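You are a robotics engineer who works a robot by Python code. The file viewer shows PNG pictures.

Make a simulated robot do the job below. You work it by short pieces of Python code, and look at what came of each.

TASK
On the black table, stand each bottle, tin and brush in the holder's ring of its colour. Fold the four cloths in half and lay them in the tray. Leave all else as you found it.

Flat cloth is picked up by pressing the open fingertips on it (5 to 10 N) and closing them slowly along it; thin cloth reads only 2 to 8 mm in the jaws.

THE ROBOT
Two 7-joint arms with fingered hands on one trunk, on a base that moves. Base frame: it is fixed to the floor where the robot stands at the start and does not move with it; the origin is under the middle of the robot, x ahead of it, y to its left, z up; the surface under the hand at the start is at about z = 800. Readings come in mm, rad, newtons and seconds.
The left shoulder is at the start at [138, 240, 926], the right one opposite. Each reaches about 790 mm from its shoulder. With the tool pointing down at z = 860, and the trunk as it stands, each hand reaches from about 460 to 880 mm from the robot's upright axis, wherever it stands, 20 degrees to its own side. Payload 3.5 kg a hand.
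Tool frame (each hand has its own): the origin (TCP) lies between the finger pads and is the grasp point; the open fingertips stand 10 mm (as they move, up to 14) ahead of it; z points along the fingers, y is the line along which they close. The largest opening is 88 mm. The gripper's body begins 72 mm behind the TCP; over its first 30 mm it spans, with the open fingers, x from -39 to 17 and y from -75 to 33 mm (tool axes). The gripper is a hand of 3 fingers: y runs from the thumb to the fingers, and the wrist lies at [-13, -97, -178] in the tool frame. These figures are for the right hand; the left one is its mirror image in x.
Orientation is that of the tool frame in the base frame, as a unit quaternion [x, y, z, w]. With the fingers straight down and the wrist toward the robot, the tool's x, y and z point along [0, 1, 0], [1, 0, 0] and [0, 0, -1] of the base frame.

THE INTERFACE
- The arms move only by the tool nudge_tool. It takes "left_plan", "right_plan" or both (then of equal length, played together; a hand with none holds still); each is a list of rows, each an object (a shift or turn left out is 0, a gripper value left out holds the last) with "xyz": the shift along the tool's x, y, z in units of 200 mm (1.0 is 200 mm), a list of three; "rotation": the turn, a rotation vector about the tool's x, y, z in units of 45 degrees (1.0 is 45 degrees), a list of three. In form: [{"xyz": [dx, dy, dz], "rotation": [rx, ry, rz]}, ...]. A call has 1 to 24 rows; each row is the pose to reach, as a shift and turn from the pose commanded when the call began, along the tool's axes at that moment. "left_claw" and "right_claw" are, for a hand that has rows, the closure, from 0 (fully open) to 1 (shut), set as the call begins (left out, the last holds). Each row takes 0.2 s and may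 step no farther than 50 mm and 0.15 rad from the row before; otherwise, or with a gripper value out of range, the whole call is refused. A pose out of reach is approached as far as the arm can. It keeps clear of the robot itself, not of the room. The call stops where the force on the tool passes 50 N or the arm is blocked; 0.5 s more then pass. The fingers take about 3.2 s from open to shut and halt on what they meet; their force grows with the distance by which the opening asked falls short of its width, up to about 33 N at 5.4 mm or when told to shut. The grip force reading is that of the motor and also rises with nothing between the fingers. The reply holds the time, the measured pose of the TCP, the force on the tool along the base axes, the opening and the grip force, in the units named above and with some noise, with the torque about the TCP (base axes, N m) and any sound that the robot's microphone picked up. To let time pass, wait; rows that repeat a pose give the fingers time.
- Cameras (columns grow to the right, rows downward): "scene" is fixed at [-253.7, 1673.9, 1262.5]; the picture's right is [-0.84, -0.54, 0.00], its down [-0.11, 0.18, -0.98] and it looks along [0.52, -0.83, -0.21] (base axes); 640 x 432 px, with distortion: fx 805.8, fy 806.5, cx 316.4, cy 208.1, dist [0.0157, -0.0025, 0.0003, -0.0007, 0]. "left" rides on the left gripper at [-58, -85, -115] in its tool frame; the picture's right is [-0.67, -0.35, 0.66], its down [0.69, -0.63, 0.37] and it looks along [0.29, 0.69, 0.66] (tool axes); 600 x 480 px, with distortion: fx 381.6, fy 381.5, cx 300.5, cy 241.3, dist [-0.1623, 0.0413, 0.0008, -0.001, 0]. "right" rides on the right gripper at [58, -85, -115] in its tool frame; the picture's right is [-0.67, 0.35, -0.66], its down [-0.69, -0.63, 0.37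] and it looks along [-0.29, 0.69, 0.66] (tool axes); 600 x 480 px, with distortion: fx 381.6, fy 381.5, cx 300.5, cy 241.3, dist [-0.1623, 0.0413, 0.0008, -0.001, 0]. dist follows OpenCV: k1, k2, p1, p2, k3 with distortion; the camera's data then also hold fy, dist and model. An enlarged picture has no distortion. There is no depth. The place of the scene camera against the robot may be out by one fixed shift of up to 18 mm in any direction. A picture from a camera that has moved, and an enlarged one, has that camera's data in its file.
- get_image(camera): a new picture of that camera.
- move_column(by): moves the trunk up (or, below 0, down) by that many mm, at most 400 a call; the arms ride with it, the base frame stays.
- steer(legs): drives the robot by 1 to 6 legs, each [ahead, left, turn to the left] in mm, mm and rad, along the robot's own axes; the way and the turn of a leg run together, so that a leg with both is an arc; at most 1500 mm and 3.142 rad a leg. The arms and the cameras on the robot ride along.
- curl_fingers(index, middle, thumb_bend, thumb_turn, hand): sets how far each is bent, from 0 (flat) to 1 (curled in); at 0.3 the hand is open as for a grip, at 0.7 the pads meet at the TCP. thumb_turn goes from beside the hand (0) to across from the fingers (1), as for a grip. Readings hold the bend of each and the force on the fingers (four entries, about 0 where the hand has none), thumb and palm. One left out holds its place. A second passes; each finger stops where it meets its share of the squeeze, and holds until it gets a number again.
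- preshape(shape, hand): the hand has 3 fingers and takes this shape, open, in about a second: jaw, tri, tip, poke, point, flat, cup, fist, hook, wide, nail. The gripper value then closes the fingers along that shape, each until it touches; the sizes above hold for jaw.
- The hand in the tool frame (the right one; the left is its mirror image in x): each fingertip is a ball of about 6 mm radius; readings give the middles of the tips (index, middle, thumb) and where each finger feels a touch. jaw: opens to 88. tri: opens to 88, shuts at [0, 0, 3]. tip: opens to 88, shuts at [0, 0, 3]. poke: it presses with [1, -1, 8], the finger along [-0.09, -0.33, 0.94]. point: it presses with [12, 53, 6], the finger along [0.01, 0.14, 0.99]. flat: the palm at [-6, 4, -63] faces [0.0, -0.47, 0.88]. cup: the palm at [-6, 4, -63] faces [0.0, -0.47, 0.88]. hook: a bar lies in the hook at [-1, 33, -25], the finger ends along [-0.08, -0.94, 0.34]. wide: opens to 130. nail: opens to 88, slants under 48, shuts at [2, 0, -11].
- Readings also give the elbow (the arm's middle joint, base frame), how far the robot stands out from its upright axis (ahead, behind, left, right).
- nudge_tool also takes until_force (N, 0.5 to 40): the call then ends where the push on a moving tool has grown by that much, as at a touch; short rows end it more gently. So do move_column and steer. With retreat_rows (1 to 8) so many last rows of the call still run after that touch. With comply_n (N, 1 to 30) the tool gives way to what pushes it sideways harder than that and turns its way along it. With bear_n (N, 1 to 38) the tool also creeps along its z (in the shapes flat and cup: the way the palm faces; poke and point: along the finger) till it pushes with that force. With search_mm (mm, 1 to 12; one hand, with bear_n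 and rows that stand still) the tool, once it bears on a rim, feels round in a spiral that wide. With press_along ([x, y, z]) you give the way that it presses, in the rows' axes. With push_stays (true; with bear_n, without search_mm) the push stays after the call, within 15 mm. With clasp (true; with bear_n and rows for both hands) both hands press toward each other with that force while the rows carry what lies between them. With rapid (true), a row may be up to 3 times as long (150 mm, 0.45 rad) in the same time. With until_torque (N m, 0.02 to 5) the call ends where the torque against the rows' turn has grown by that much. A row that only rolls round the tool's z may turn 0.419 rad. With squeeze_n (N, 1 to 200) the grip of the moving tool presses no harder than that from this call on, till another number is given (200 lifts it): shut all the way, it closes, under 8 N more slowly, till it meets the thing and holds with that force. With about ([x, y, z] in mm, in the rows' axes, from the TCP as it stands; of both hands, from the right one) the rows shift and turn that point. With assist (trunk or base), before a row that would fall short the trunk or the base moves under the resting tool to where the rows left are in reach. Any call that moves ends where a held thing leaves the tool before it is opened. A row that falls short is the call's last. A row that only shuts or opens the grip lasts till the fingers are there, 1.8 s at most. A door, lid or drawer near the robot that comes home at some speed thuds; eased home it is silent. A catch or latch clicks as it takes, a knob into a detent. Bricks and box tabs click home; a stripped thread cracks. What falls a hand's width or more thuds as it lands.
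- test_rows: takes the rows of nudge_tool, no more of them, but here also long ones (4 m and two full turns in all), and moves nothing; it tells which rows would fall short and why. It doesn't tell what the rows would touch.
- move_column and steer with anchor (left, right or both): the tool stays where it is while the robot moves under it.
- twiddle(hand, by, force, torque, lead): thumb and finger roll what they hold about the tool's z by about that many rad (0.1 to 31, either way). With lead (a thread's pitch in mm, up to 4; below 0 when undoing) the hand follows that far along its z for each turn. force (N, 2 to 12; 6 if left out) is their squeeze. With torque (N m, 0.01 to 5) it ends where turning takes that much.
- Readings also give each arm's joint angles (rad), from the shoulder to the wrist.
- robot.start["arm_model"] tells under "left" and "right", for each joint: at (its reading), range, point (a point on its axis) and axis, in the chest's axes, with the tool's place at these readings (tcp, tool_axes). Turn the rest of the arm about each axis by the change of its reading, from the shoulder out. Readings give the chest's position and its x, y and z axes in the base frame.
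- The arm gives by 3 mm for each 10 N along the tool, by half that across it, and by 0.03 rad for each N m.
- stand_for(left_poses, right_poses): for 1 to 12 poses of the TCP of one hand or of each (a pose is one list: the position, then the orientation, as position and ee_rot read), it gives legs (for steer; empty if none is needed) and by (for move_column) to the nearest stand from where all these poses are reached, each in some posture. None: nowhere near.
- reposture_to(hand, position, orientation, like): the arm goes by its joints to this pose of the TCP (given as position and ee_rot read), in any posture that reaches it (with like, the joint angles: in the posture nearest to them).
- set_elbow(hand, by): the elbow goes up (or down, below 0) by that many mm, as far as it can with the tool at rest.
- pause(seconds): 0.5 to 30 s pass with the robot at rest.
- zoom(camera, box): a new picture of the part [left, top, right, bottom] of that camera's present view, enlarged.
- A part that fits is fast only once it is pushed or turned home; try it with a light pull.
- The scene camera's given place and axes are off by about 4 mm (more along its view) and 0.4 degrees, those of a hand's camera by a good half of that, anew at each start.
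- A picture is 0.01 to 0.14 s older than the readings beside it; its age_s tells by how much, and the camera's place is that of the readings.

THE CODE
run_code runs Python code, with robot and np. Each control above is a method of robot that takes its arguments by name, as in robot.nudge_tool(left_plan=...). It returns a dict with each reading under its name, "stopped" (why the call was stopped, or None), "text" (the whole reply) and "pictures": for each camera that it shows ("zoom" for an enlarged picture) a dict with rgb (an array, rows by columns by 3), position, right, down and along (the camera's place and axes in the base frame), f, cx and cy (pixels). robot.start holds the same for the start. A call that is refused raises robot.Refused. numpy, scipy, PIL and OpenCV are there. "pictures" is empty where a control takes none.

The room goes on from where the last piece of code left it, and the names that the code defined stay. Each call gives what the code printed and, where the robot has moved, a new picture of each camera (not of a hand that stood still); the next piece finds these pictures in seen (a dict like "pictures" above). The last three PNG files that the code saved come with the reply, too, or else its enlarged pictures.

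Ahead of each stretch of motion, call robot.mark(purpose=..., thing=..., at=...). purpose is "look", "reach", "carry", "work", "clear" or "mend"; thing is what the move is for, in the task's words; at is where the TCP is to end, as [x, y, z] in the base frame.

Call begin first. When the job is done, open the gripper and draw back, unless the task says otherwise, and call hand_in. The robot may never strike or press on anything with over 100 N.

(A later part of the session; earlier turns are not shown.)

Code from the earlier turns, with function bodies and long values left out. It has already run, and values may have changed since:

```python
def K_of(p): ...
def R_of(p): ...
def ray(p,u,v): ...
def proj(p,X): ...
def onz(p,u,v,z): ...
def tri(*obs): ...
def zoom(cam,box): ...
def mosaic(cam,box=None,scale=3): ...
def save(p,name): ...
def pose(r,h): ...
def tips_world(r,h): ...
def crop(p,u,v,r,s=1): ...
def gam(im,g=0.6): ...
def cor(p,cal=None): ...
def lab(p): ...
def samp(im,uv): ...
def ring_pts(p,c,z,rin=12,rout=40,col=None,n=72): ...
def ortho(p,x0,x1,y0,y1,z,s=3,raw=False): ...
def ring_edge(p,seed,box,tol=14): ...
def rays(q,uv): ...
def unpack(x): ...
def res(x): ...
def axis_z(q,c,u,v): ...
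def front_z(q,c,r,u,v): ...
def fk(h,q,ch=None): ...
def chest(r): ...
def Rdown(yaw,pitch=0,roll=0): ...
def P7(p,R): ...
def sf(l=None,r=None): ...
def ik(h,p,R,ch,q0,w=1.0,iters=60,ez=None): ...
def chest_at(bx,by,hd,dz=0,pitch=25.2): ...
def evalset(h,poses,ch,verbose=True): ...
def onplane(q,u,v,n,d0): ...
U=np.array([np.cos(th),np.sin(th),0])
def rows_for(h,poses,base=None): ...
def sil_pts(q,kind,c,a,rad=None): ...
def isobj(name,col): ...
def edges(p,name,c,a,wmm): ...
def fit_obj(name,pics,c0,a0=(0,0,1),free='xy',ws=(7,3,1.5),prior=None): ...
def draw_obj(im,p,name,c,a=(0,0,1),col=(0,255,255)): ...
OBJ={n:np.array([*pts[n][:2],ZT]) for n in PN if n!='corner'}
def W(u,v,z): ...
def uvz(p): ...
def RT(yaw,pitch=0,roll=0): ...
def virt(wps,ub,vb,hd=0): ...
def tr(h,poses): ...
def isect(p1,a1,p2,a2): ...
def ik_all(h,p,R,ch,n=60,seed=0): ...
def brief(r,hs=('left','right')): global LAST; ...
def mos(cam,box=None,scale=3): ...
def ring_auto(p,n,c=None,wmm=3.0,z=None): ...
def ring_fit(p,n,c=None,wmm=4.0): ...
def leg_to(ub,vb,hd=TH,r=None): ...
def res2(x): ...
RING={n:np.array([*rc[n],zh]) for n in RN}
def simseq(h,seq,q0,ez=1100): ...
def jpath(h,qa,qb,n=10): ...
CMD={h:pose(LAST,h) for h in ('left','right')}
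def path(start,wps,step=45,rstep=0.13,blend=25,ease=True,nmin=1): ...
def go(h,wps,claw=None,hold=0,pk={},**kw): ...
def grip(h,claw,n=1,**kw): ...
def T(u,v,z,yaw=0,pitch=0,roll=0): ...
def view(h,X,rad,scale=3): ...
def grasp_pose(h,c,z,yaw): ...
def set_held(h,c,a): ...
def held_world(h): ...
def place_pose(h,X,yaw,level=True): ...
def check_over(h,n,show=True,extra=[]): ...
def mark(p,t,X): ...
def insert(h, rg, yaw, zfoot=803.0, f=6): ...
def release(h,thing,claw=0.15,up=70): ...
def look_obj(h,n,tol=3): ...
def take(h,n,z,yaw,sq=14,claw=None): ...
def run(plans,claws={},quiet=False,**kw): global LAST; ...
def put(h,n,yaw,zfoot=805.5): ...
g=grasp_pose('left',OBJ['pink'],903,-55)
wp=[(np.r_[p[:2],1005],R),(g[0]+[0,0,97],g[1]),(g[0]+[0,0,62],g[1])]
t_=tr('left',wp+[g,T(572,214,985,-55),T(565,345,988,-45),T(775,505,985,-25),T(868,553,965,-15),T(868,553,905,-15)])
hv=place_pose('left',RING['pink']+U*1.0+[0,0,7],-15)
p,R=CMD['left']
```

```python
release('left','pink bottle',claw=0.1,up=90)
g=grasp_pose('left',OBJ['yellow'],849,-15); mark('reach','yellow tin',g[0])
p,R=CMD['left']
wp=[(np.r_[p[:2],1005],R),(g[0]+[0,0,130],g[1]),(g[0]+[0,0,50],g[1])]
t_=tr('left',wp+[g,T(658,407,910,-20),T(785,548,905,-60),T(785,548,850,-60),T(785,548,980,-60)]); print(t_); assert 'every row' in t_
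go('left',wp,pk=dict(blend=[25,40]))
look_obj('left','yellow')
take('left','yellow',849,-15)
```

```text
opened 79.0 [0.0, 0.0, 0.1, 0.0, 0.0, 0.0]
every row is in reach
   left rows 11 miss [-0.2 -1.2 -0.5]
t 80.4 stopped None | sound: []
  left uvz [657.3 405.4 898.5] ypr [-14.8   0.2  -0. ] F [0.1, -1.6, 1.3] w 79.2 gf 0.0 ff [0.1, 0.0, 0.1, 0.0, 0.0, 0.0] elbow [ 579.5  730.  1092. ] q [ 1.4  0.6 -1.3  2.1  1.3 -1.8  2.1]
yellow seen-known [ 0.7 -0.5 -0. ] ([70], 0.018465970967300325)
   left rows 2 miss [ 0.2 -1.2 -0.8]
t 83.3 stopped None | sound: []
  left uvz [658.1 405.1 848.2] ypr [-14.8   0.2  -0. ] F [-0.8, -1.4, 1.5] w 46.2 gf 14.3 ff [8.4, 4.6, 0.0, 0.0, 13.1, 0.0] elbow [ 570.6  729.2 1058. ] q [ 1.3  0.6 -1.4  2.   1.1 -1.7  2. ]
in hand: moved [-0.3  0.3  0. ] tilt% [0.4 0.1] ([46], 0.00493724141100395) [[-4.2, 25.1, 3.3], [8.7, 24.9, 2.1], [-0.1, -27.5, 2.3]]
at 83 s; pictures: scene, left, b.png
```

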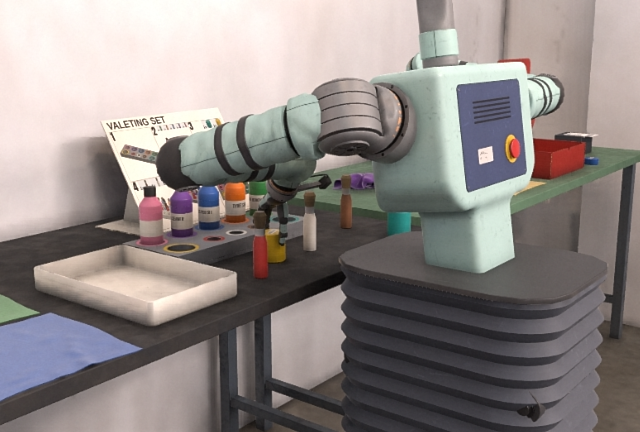

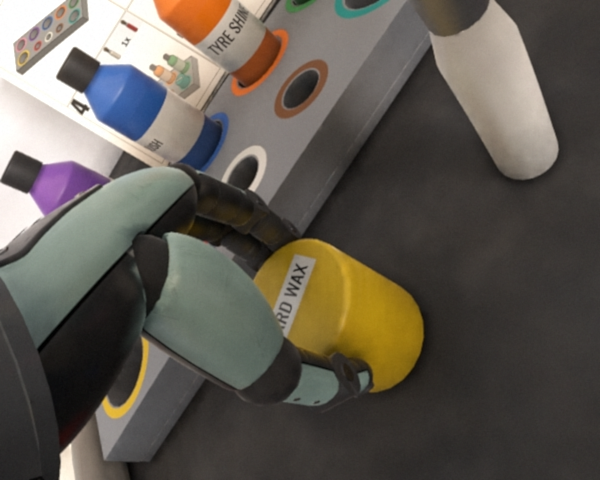

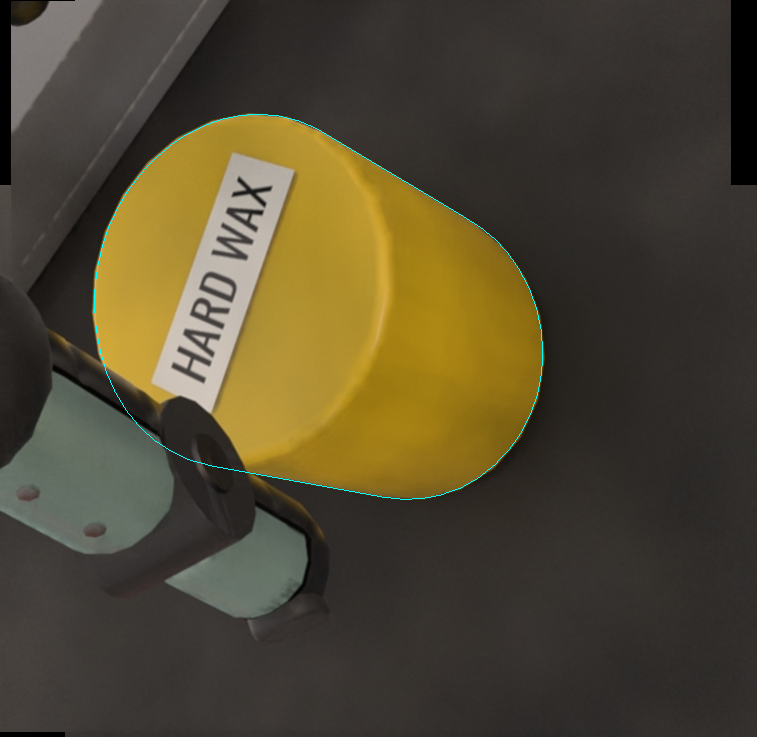

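```python
hv=place_pose('left',RING['yellow']+U*0.7+[0,0,7],-60)
mark('carry','yellow tin',hv[0]-[0,0,36])
p,R=CMD['left']
go('left',[(p+[0,0,66],RT(-20)),(hv[0]+[0,0,20],hv[1]),hv],pk=dict(step=42,blend=[25,18]))
c=put('left','yellow',-60)
```

```text
left rows 9 miss [ 0.3 -0.7 -0.1]
t 85.5 stopped None | sound: []
  left uvz [783.8 545.7 889.2] ypr [-59.4  -0.4   0.1] F [1.4, -1.7, -0.3] w 45.8 gf 14.6 ff [8.2, 5.3, 0.0, 0.1, 13.3, 0.0] elbow [ 529.5  830.6 1089. ] q [ 1.2  1.  -1.1  1.6  1.8 -1.   0. ]
yellow foot-expected [-0.5  0.2  0.2] tilt% [1.  1.9] ([41], 0.07080685330667051) | ring seen-known [ 1.3 -0.2  0. ] 24 | foot-ring [-0.7 -0.4  7. ]
   left rows 5 miss [ 0.1 -0.9  5.3]
t 87.8 stopped stopped in row 5 (left hand): the force on the tool changed by as much as was asked; the commanded pose now lies on the row's line, as far along as the tool got | sound: []
  left uvz [783.8 545.1 855.9] ypr [-59.9   0.2   1. ] F [-1.1, -1.7, 2.2] w 45.6 gf 13.9 ff [8.8, 5.2, 0.0, 0.1, 14.0, 0.1] elbow [ 529.1  824.6 1071. ] q [ 1.2  0.9 -1.1  1.5  1.8 -1.  -0. ]
foot [785.7 547.7 810.8] from ring [ -0.3  -0.3 -26.2]
at 88 s; pictures: scene, left, a.png
```

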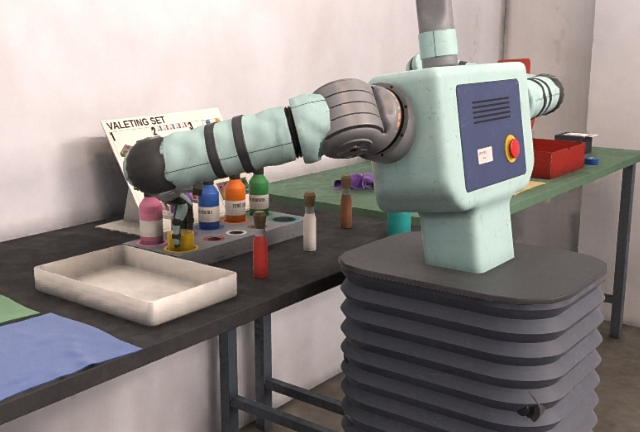

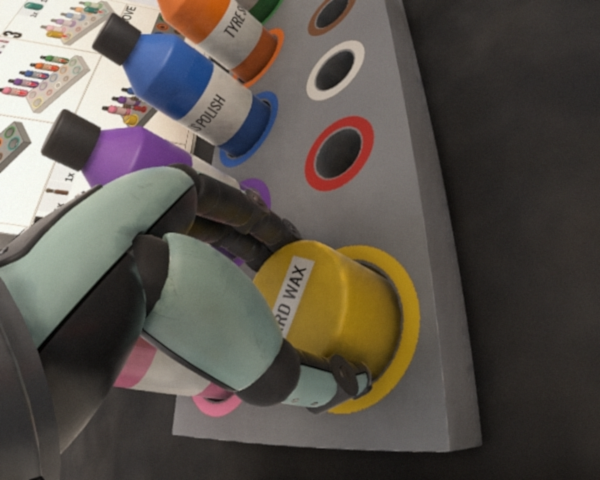

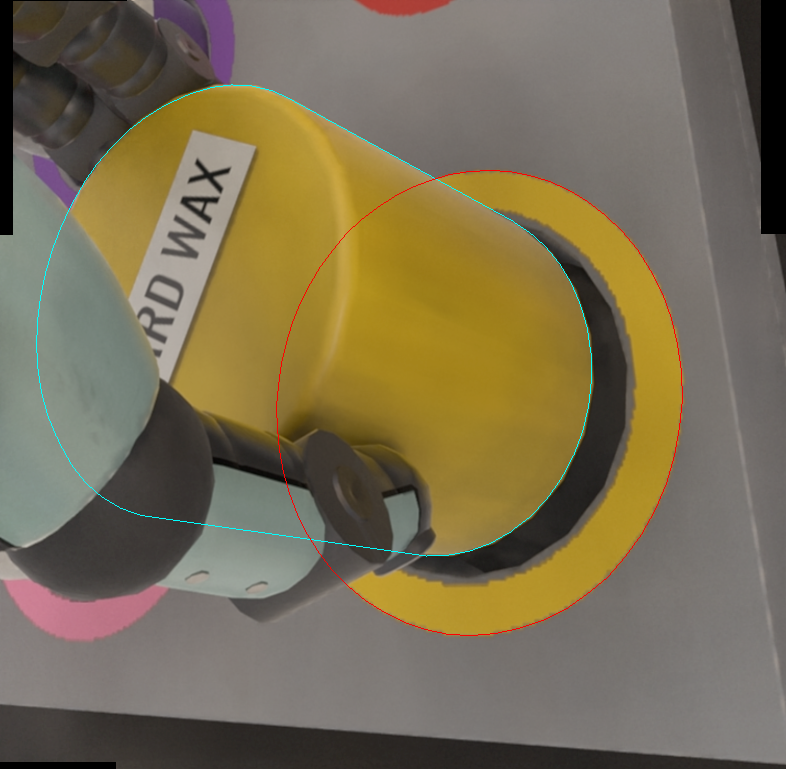

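```python
release('left','yellow tin',claw=0.25,up=120)
p,R=CMD['left']
gr=grasp_pose('left',OBJ['red'],893,-25)
wp=[(np.r_[p[:2],995],R),(gr[0]+[0,0,95],gr[1])]
t_=tr('left',wp+[gr,T(598,512,950,-25),T(785,454,950,-40),T(785,454,895,-40)]); print(t_); assert 'every row' in t_
mark('clear','yellow tin',wp[-1][0])
go('left',wp,pk=dict(blend=[35]))
g=grasp_pose('right',OBJ['teal'],849,45); mark('reach','teal tin',g[0])
wp=[(g[0]+[0,0,100],g[1]),(g[0]+[0,0,50],g[1])]
t_=tr('right',wp+[g,T(559,66,910,45),T(786,219,910,60),T(786,219,850,60),T(786,219,990,60)]); print(t_); assert 'every row' in t_
go('right',wp,claw=0.08,pk=dict(blend=[35]))
look_obj('right','teal')
take('right','teal',849,45)
```

```text
opened 64.4 [0.0, 0.1, 0.0, 0.1, 0.0, 0.1]
every row is in reach
   left rows 9 miss [-1.2 -0.2 -1.2]
t 91.5 stopped None | sound: []
  left uvz [596.2 511.3 986.8] ypr [-24.9  -0.3   0.1] F [-1.5, -2.0, 0.5] w 64.0 gf 0.1 ff [0.0, 0.1, 0.0, 0.1, 0.0, 0.0] elbow [ 520.7  847.9 1119. ] q [ 1.3  1.1 -0.9  2.5  1.6 -1.8  1.8]
every row is in reach
   right rows 5 miss [-0.5 -1.3 -1.6]
t 92.9 stopped None | sound: []
  right uvz [557.7  65.7 897.4] ypr [45.3 -0.  -0.1] F [-0.1, 1.5, 1.8] w 79.8 gf 0.1 ff [0.1, 0.0, 0.0, 0.1, 0.0, 0.0] elbow [ 229.1 -113.2 1051. ] q [-0.3  1.2  0.4  2.3  1.9 -1.3 -0. ]
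teal seen-known [ 0.1 -0.2 -0. ] ([70], 0.10786018650904124)
   right rows 2 miss [-0.2 -0.9 -0.8]
t 95.7 stopped None | sound: []
  right uvz [558.1  66.1 848.2] ypr [45.3  0.   0. ] F [-0.2, 0.6, 1.6] w 46.7 gf 14.4 ff [8.7, 4.8, 0.1, 0.0, 13.6, 0.1] elbow [ 223.9 -100.6 1018. ] q [-0.3  1.1  0.2  2.2  1.7 -1.2 -0.1]
in hand: moved [-0.5 -0.   0. ] tilt% [1.3 0.2] ([46], 0.0561027411027165) [[5.0, 26.6, 2.6], [-8.9, 26.5, 2.8], [-0.1, -26.3, 2.6]]
at 96 s; pictures: scene, right, left, b.png
```

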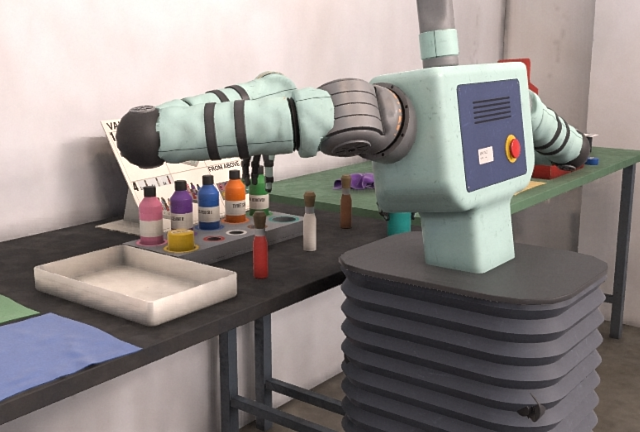

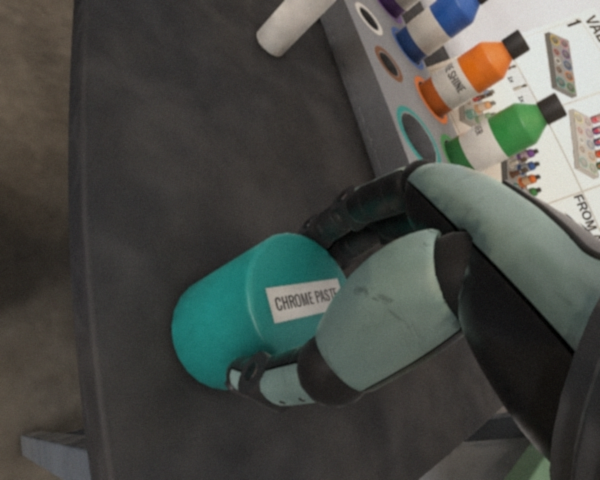

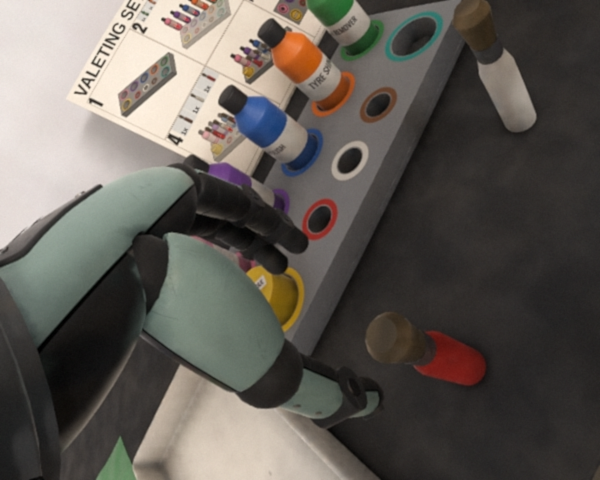

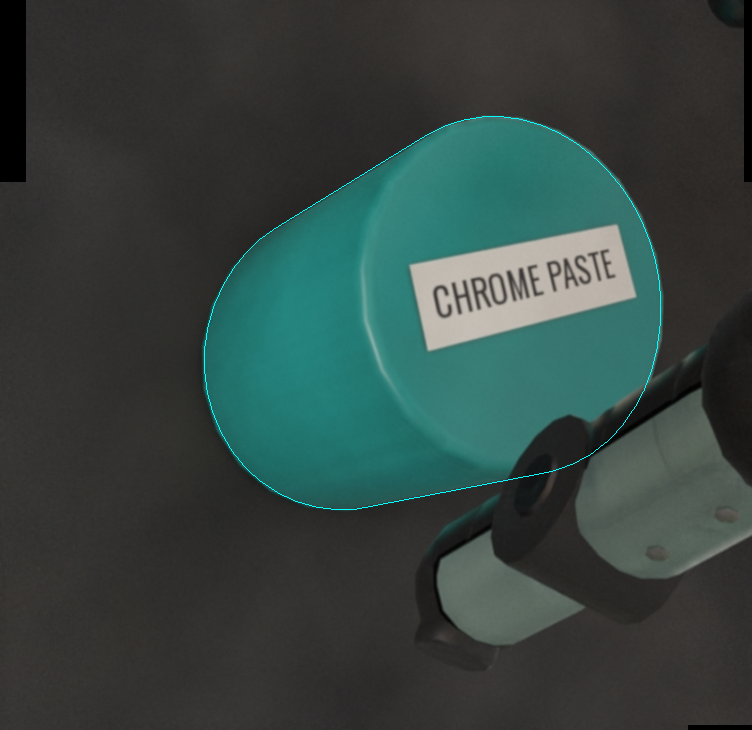

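```python
hv=place_pose('right',RING['teal']+[0,0,7],60)
mark('carry','teal tin',hv[0]-[0,0,36])
p,R=CMD['right']
go('right',[(p+[0,0,60],R),T(670,160,915,50),(hv[0]+[0,0,20],hv[1]),hv],pk=dict(step=42,blend=[28,50,18]))
c=put('right','teal',60)
```

```text
right rows 10 miss [-0.5 -0.4 -0.7]
t 98.1 stopped None | sound: []
  right uvz [784.5 218.1 889.4] ypr [60.  -0.6 -0.5] F [0.2, 0.7, 0.7] w 46.5 gf 13.8 ff [8.7, 5.0, 0.0, 0.0, 13.6, 0.0] elbow [ 492.8   -4.9 1010. ] q [ 0.9  0.8 -0.5  1.5  1.8 -1.5 -0.1]
teal foot-expected [-0.4  0.   0.1] tilt% [-0.  -0.6] ([33], 0.07881771840702446) | ring seen-known [ 0.  -0.3  0. ] 25 | foot-ring [-0.9 -0.   6.4]
   right rows 5 miss [-0.6  0.7  4.6]
t 100.4 stopped stopped in row 5 (right hand): the force on the tool changed by as much as was asked; the commanded pose now lies on the row's line, as far along as the tool got | sound: []
  right uvz [785.2 219.5 856.1] ypr [60.1 -0.3 -0.5] F [1.2, 1.0, 2.1] w 46.4 gf 13.8 ff [8.8, 5.1, 0.1, 0.0, 13.3, 0.0] elbow [488.2   1.6 994. ] q [ 0.9  0.8 -0.5  1.5  1.7 -1.4 -0.1]
foot [785.7 219.8 810.1] from ring [ -0.2   1.2 -26.9]
at 100 s; pictures: scene, right, a.png
```

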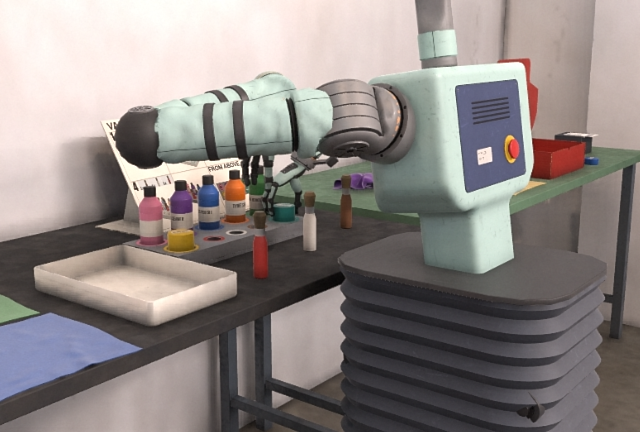

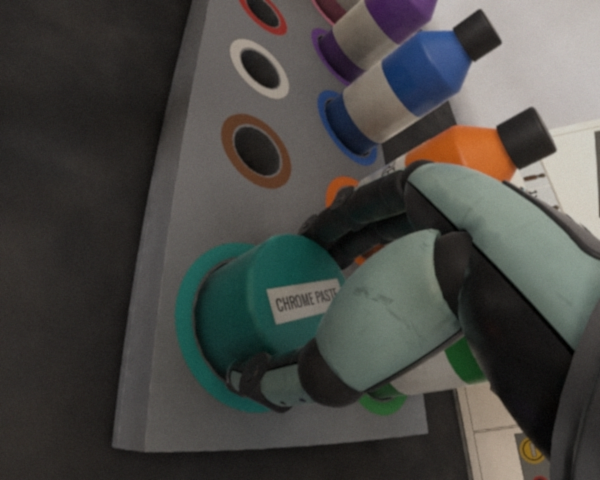

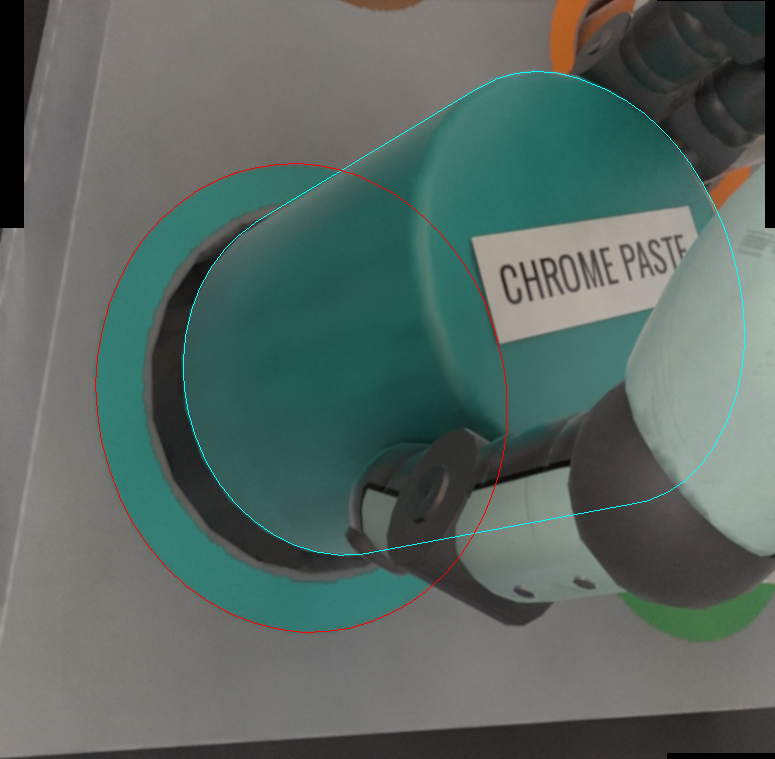

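```python
release('right','teal tin',claw=0.25,up=120)
def grasp_pose(h,c,z,yaw,dx=1.0):
    R=RT(yaw); p=np.array([c[0],c[1],z])+R[:,0]*(dx if h=='right' else -dx); return p,R
g=grasp_pose('right',OBJ['white'],893,45); mark('reach','white brush',g[0])
p,R=CMD['right']
wp=[(np.r_[p[:2],985],R),(g[0]+[0,0,92],g[1]),(g[0]+[0,0,58],g[1])]
t_=tr('right',wp+[g,T(645,297,955,45),T(785,384,955,60),T(785,384,895,60),T(785,384,990,60)]); print(t_); assert 'every row' in t_
go('right',wp,pk=dict(blend=[35,25]))
look_obj('right','white')
take('right','white',893,45,sq=10,claw=0.45)
```

```text
opened 67.1 [0.0, 0.0, 0.1, 0.0, 0.0, 0.0]
every row is in reach
   right rows 9 miss [-1.  -0.1 -0.5]
t 103.8 stopped None | sound: []
  right uvz [643.5 298.1 950.5] ypr [45.4 -0.1  0. ] F [0.8, 0.3, 2.4] w 67.5 gf 0.0 ff [0.0, 0.1, 0.0, 0.1, 0.0, 0.1] elbow [ 481.9  -37.1 1050. ] q [ 0.9  1.  -0.7  2.3  1.6 -1.6  1. ]
white seen-known [ 0.  -0.2  0. ] ([59], 0.013618893527552946)
   right rows 2 miss [-0.2 -0.3 -0.8]
t 106.8 stopped None | sound: []
  right uvz [644.2 297.8 892.2] ypr [45.4  0.   0.1] F [-0.3, 0.4, 1.6] w 11.2 gf 10.0 ff [6.9, 3.2, 0.1, 0.1, 9.7, 0.1] elbow [ 462.5  -34.  1011. ] q [ 0.8  1.  -0.7  2.2  1.4 -1.5  0.9]
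in hand: moved [-0.8 -2.5 -0. ] tilt% [1.6 0.7] ([58], 0.04706629266680547) [[2.9, 7.4, 3.8], [-7.5, 7.6, 3.2], [-0.6, -11.9, 2.2]]
at 107 s; pictures: scene, right, b.png
```

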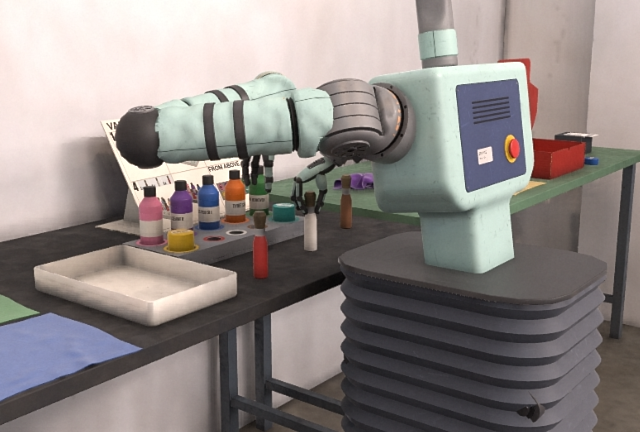

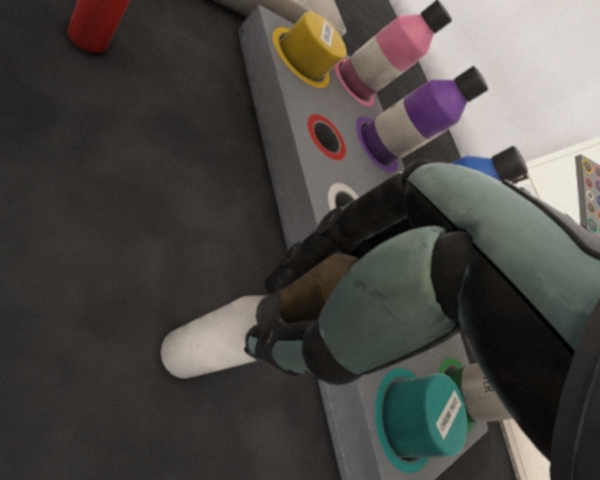

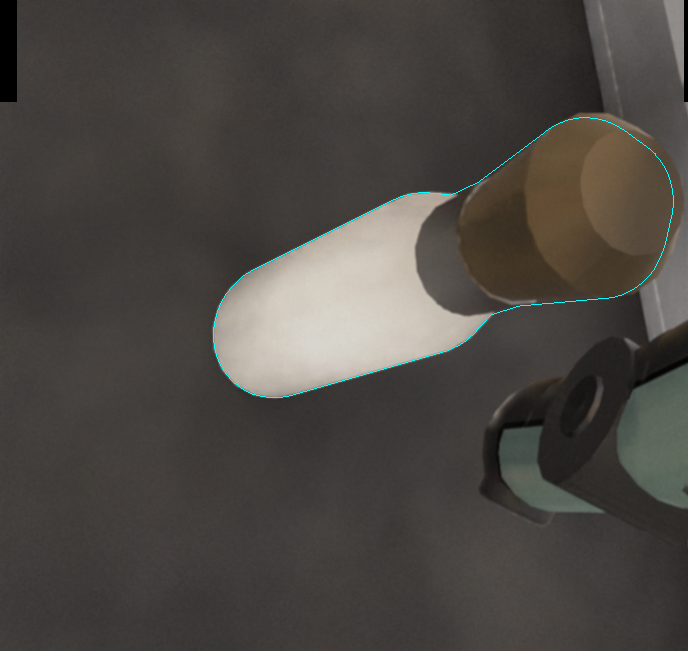

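```python
hv=place_pose('right',RING['white']+[0,0,7],60)
mark('carry','white brush',hv[0]-[0,0,36])
p,R=CMD['right']
go('right',[(p+[0,0,64],R),(hv[0]+[0,0,20],hv[1]),hv],pk=dict(step=42,blend=[28,18]))
rg,o=check_over('right','white')
```

```text
right rows 7 miss [-0.8  0.3 -0.2]
t 108.6 stopped None | sound: []
  right uvz [782.1 385.7 934.8] ypr [60.2 -0.8 -0.4] F [1.6, 1.1, 1.3] w 11.8 gf 9.9 ff [6.4, 3.4, 0.0, 0.0, 9.8, 0.0] elbow [ 558.5   83.9 1037. ] q [ 1.2  0.6 -0.7  1.5  1.6 -1.5  0.3]
white foot-expected [-1.  -1.1 -0.1] tilt% [1.8 1.3] ([36], 0.05717518281846824) | ring seen-known [ 0.1 -0.2  0. ] 30 | foot-ring [-1.8 -0.7  6.7]
at 109 s; pictures: scene, right, a.png
```

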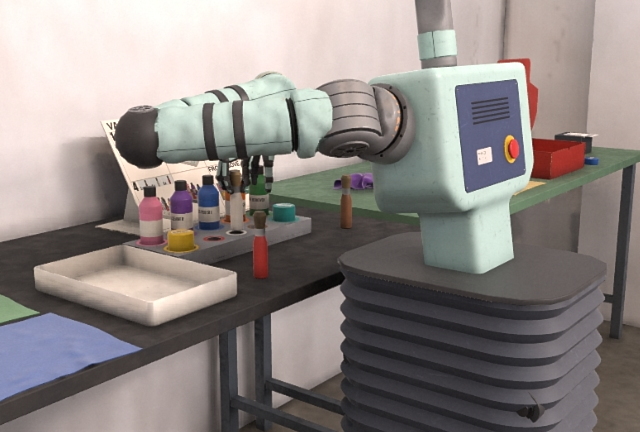

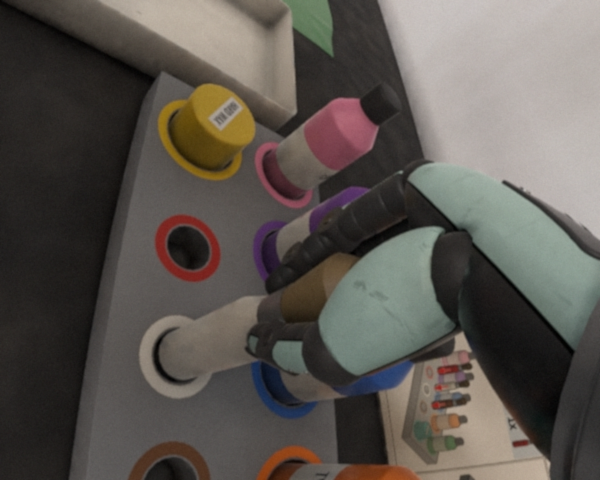

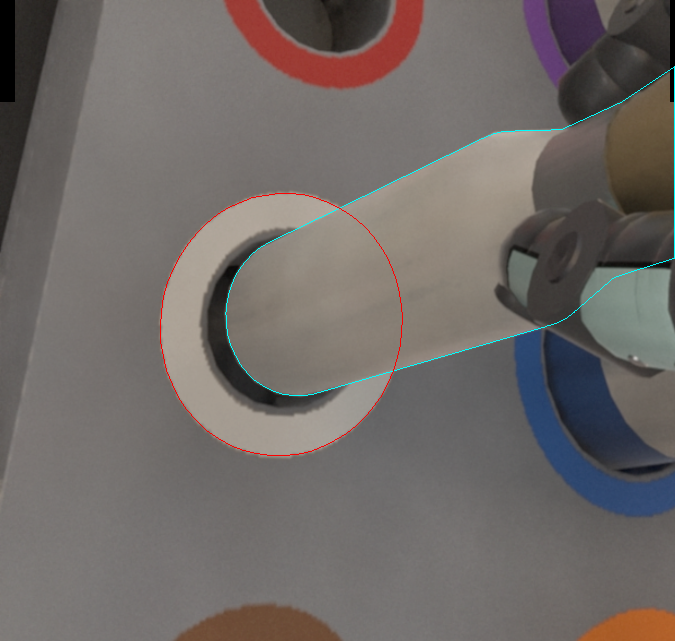

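```python
c=insert('right',rg,60,805.0)
assert c[2]<813
release('right','white brush',claw=0.48,up=85)
g=grasp_pose('right',OBJ['brown'],893,35); mark('reach','brown brush',g[0])
p,R=CMD['right']
wp=[(np.r_[p[:2],990],R),(g[0]+[0,0,92],g[1]),(g[0]+[0,0,58],g[1])]
t_=tr('right',wp+[g,T(706,78,980,35),T(785,314,975,40),T(785,314,895,40),T(785,314,990,40)]); print(t_); assert 'every row' in t_
go('right',wp,pk=dict(blend=[25,25]))
look_obj('right','brown')
take('right','brown',893,35,sq=10)
```

```text
right rows 5 miss [-0.9  1.   3.5]
t 111.0 stopped stopped in row 5 (right hand): the force on the tool changed by as much as was asked; the commanded pose now lies on the row's line, as far along as the tool got | sound: []
  right uvz [782.2 385.9 899.6] ypr [60.2 -1.9 -1. ] F [0.5, 0.8, 0.9] w 12.2 gf 10.0 ff [6.6, 4.1, 0.1, 0.0, 10.3, 0.0] elbow [ 548.5   82.9 1014. ] q [ 1.1  0.6 -0.7  1.5  1.5 -1.4  0.3]
foot [784.9 384.1 808.5] from ring [ -0.2   0.7 -28.5]
opened 45.4 [0.0, 0.0, 0.0, 0.1, 0.0, 0.0]
every row is in reach
   right rows 11 miss [-0.1 -1.5 -0.6]
t 115.4 stopped None | sound: []
  right uvz [705.5  76.9 950.4] ypr [34.9 -0.1  0. ] F [0.9, 0.7, 1.3] w 46.0 gf 0.0 ff [0.0, 0.0, 0.0, 0.0, 0.0, 0.1] elbow [ 372.5 -110.2 1089. ] q [ 0.5  1.4 -0.2  1.9  1.9 -1.3  0.3]
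brown seen-known [-0.2 -0.4 -0. ] ([59], 0.02071424071597887)
   right rows 2 miss [ 0.4 -1.4 -0.6]
t 118.7 stopped None | sound: []
  right uvz [705.8  76.7 892.4] ypr [34.9 -0.1  0. ] F [0.7, 0.1, 1.9] w 13.5 gf 6.3 ff [4.5, 1.9, 0.0, 0.1, 6.3, 0.0] elbow [ 367.9 -103.6 1056. ] q [ 0.4  1.3 -0.3  1.9  1.7 -1.2  0.2]
in hand: moved [-3.4 -5.5 -0. ] tilt% [0.8 3.1] ([58], 0.028280193978373152) [[4.2, 5.4, 3.2], [-7.3, 4.7, 2.9], [0.0, -13.5, 2.1]]
at 119 s; pictures: scene, right, b.png
```

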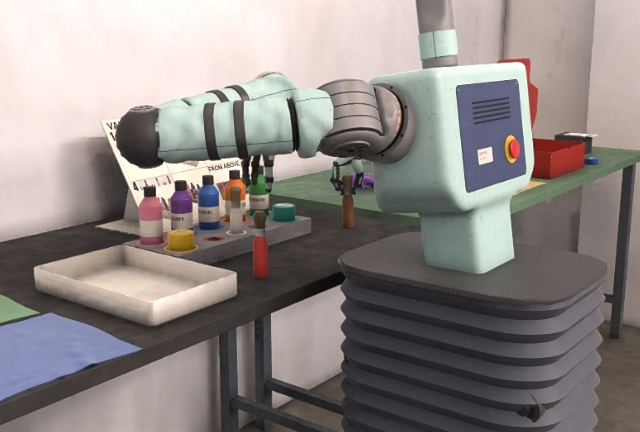

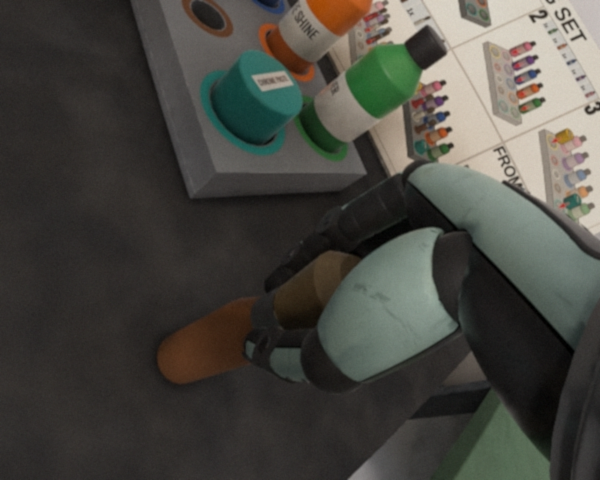

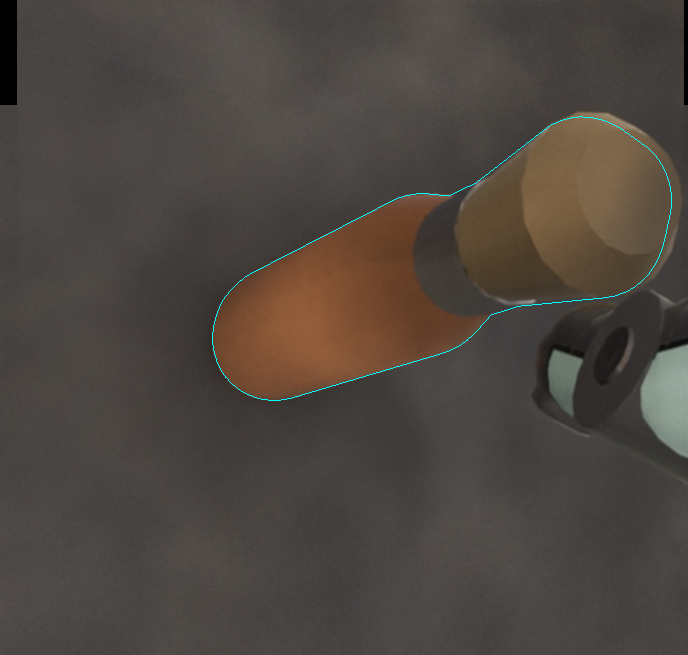

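```python
def put(h,n,yaw,zfoot=805.5):
    rg,o=check_over(h,n); d=o[0]-rg
    assert np.linalg.norm(d[:2])<6 and o[2][0]>=20 and np.linalg.norm(rg-RING[n])<2.5
    c=insert(h,rg,yaw,zfoot); return c
hv=place_pose('right',RING['brown']+[0,0,8],36)
mark('carry','brown brush',hv[0]-[0,0,37])
p,R=CMD['right']
go('right',[(p+[0,0,84],R),T(745,265,980,36),(hv[0]+[0,0,30],hv[1]),hv],pk=dict(step=42,blend=[35,40,18]))
c=put('right','brown',36,805)
```

```text
right rows 10 miss [ 0.2 -1.  -0.6]
t 121.1 stopped None | sound: []
  right uvz [787.9 314.7 935.8] ypr [36.1 -1.4  1. ] F [0.6, 1.0, 1.8] w 12.2 gf 7.3 ff [5.0, 2.1, 0.0, 0.0, 7.0, 0.0] elbow [ 533.7   29.2 1042. ] q [ 1.1  0.8 -0.7  1.7  1.4 -1.4  0.8]
brown foot-expected [ 1.5  0.1 -0. ] tilt% [ 0.3 -0.4] ([20], 0.018867924066016145) | ring seen-known [ 0.1 -0.   0. ] 31 | foot-ring [ 1.5 -1.2  7.4]
   right rows 5 miss [ 0.8 -0.9  3.2]
t 123.5 stopped stopped in row 5 (right hand): the force on the tool changed by as much as was asked; the commanded pose now lies on the row's line, as far along as the tool got | sound: []
  right uvz [786.7 316.4 899.6] ypr [36.  -1.3  0.5] F [0.7, 1.4, 1.8] w 12.3 gf 9.2 ff [5.9, 2.9, 0.0, 0.0, 7.8, 0.1] elbow [ 526.4   31.5 1022. ] q [ 1.   0.8 -0.8  1.7  1.3 -1.4  0.7]
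foot [786.1 313.3 808.2] from ring [  0.8  -0.3 -28.8]
at 124 s; pictures: scene, right, a.png
```

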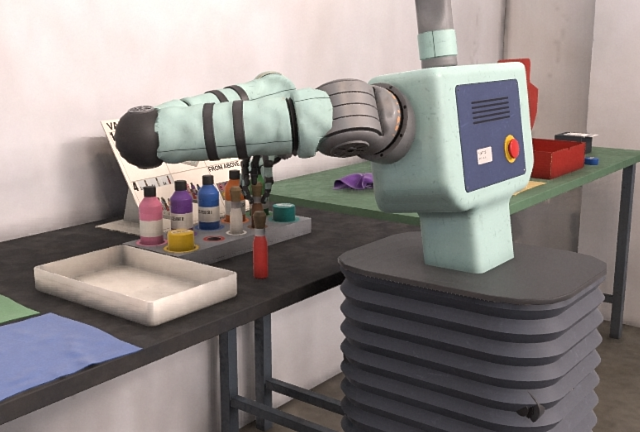

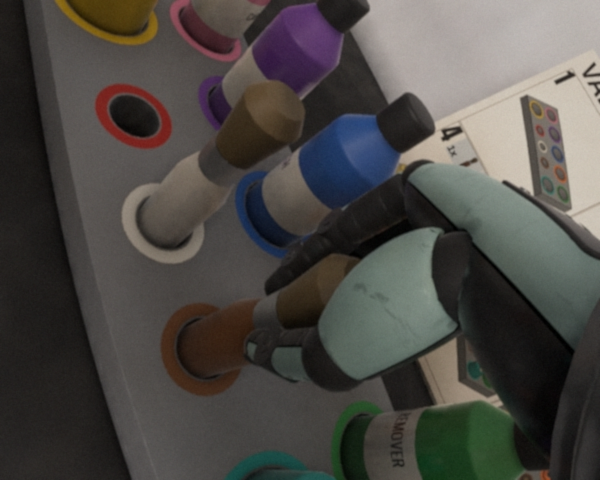

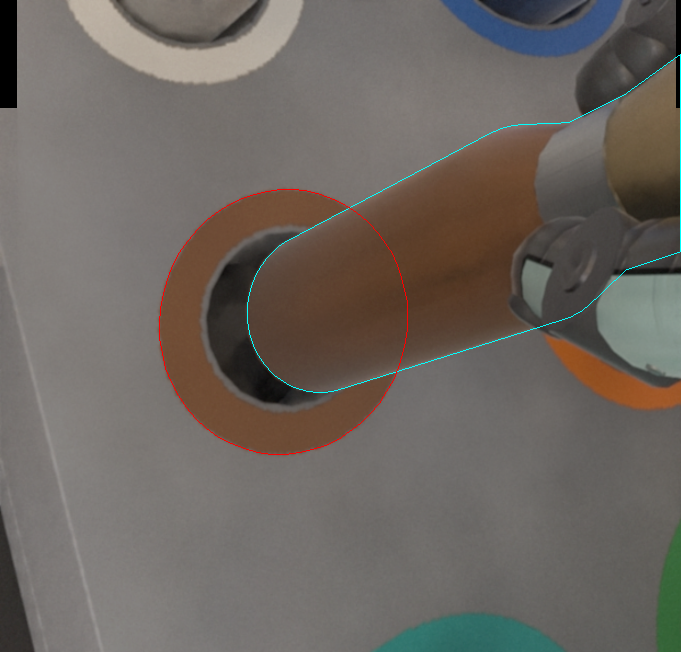

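```python
release('right','brown brush',claw=0.5,up=90)
p,R=CMD['right']
wp=[(np.r_[p[:2],1000],R),T(700,190,1020,30)]
mark('clear','brown brush',wp[-1][0])
go('right',wp,pk=dict(blend=[30]))
mark('reach','red brush',grasp_pose('left',OBJ['red'],893,-25)[0])
look_obj('left','red')
take('left','red',893,-25,sq=10,claw=0.45)
```

```text
opened 43.1 [0.0, 0.0, 0.0, 0.0, 0.0, 0.0]
   right rows 7 miss [-0.6 -0.8 -0.7]
t 126.9 stopped None | sound: []
  right uvz [ 699.4  189.2 1019.3] ypr [29.9 -0.3  0. ] F [1.8, 0.6, 0.4] w 43.3 gf 0.0 ff [0.0, 0.0, 0.0, 0.0, 0.1, 0.0] elbow [ 443.1  -82.2 1116. ] q [ 1.   1.3 -0.5  2.1  1.8 -1.5  0.9]
red seen-known [ 1.   0.1 -0. ] ([59], 0.06013310216103509)
   left rows 2 miss [-0.8  0.2 -1.2]
t 130.6 stopped None | sound: []
  left uvz [597.2 511.7 891.8] ypr [-24.9  -0.3   0.1] F [0.4, -1.9, 1.7] w 12.0 gf 6.7 ff [4.5, 3.7, 0.0, 0.0, 7.3, 0.0] elbow [ 487.7  846.6 1021. ] q [ 0.9  0.9 -1.   2.5  1.2 -1.8  1.7]
in hand: moved [-2.8  0.3 -0. ] tilt% [1.8 0. ] ([58], 0.043052376528945044) [[-3.0, 8.7, 3.0], [5.5, 7.4, 5.0], [-0.5, -11.4, 3.6]]
at 131 s; pictures: scene, right, left, b.png
```

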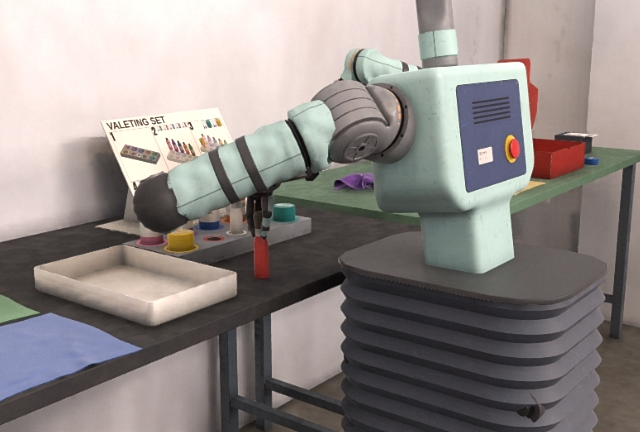

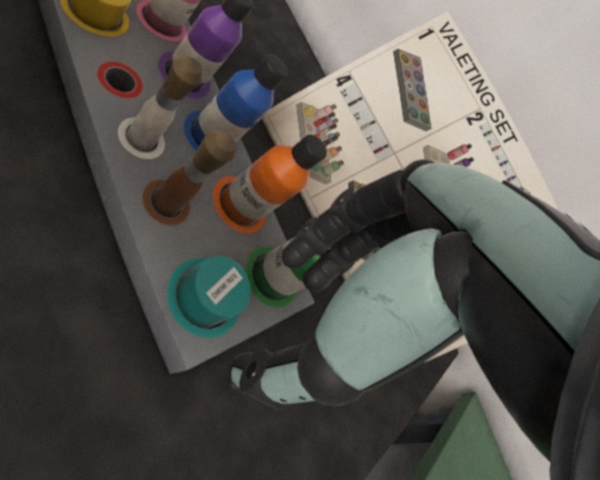

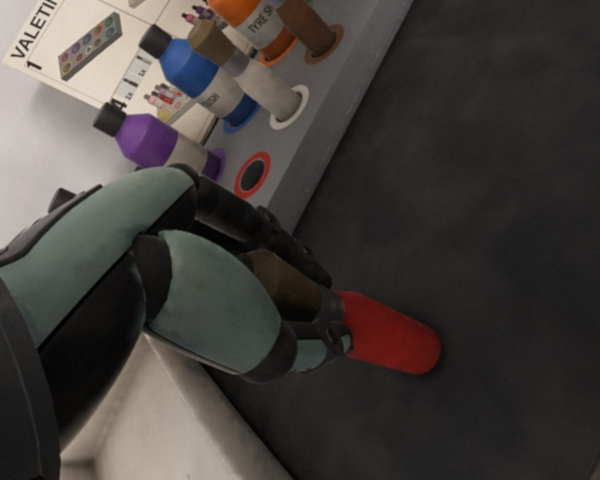

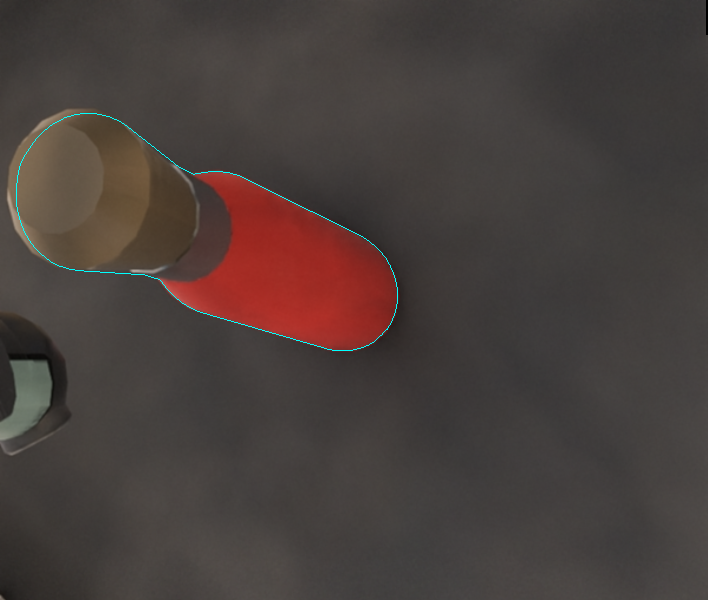

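```python
hv=place_pose('left',RING['red']+U*0.7+[0,0,8],-37)
mark('carry','red brush',hv[0]-[0,0,37])
p,R=CMD['left']
go('left',[(p+[0,0,66],R),(hv[0]+[0,0,22],hv[1]),hv],pk=dict(step=42,blend=[30,18]))
c=put('left','red',-37,805)
```

```text
left rows 8 miss [-0.2  0.2 -0. ]
t 132.8 stopped None | sound: []
  left uvz [784.9 452.8 935.7] ypr [-37.   -1.5   0.6] F [0.0, -2.3, -0.4] w 12.3 gf 7.4 ff [4.4, 3.5, 0.0, 0.0, 7.3, 0.0] elbow [ 555.7  757.8 1043. ] q [ 1.2  0.7 -0.8  1.7  1.3 -1.5  0.9]
red foot-expected [-0.1 -0.1 -0.1] tilt% [0.9 0.1] ([51], 0.044028570932182556) | ring seen-known [ 0.9 -0.5  0. ] 31 | foot-ring [-0.1  0.7  7.9]
   left rows 5 miss [ 0.2 -0.6  3.9]
t 135.2 stopped stopped in row 5 (left hand): the force on the tool changed by as much as was asked; the commanded pose now lies on the row's line, as far along as the tool got | sound: []
  left uvz [784.6 451.2 899.7] ypr [-37.   -2.1   0.9] F [0.2, -1.9, 2.3] w 12.0 gf 8.7 ff [4.8, 4.1, 0.0, 0.0, 8.3, 0.1] elbow [ 547.8  756.1 1022. ] q [ 1.1  0.6 -0.8  1.7  1.2 -1.4  0.8]
foot [786.3 452.2 808.9] from ring [  0.7  -0.9 -28.1]
at 135 s; pictures: scene, left, a.png
```

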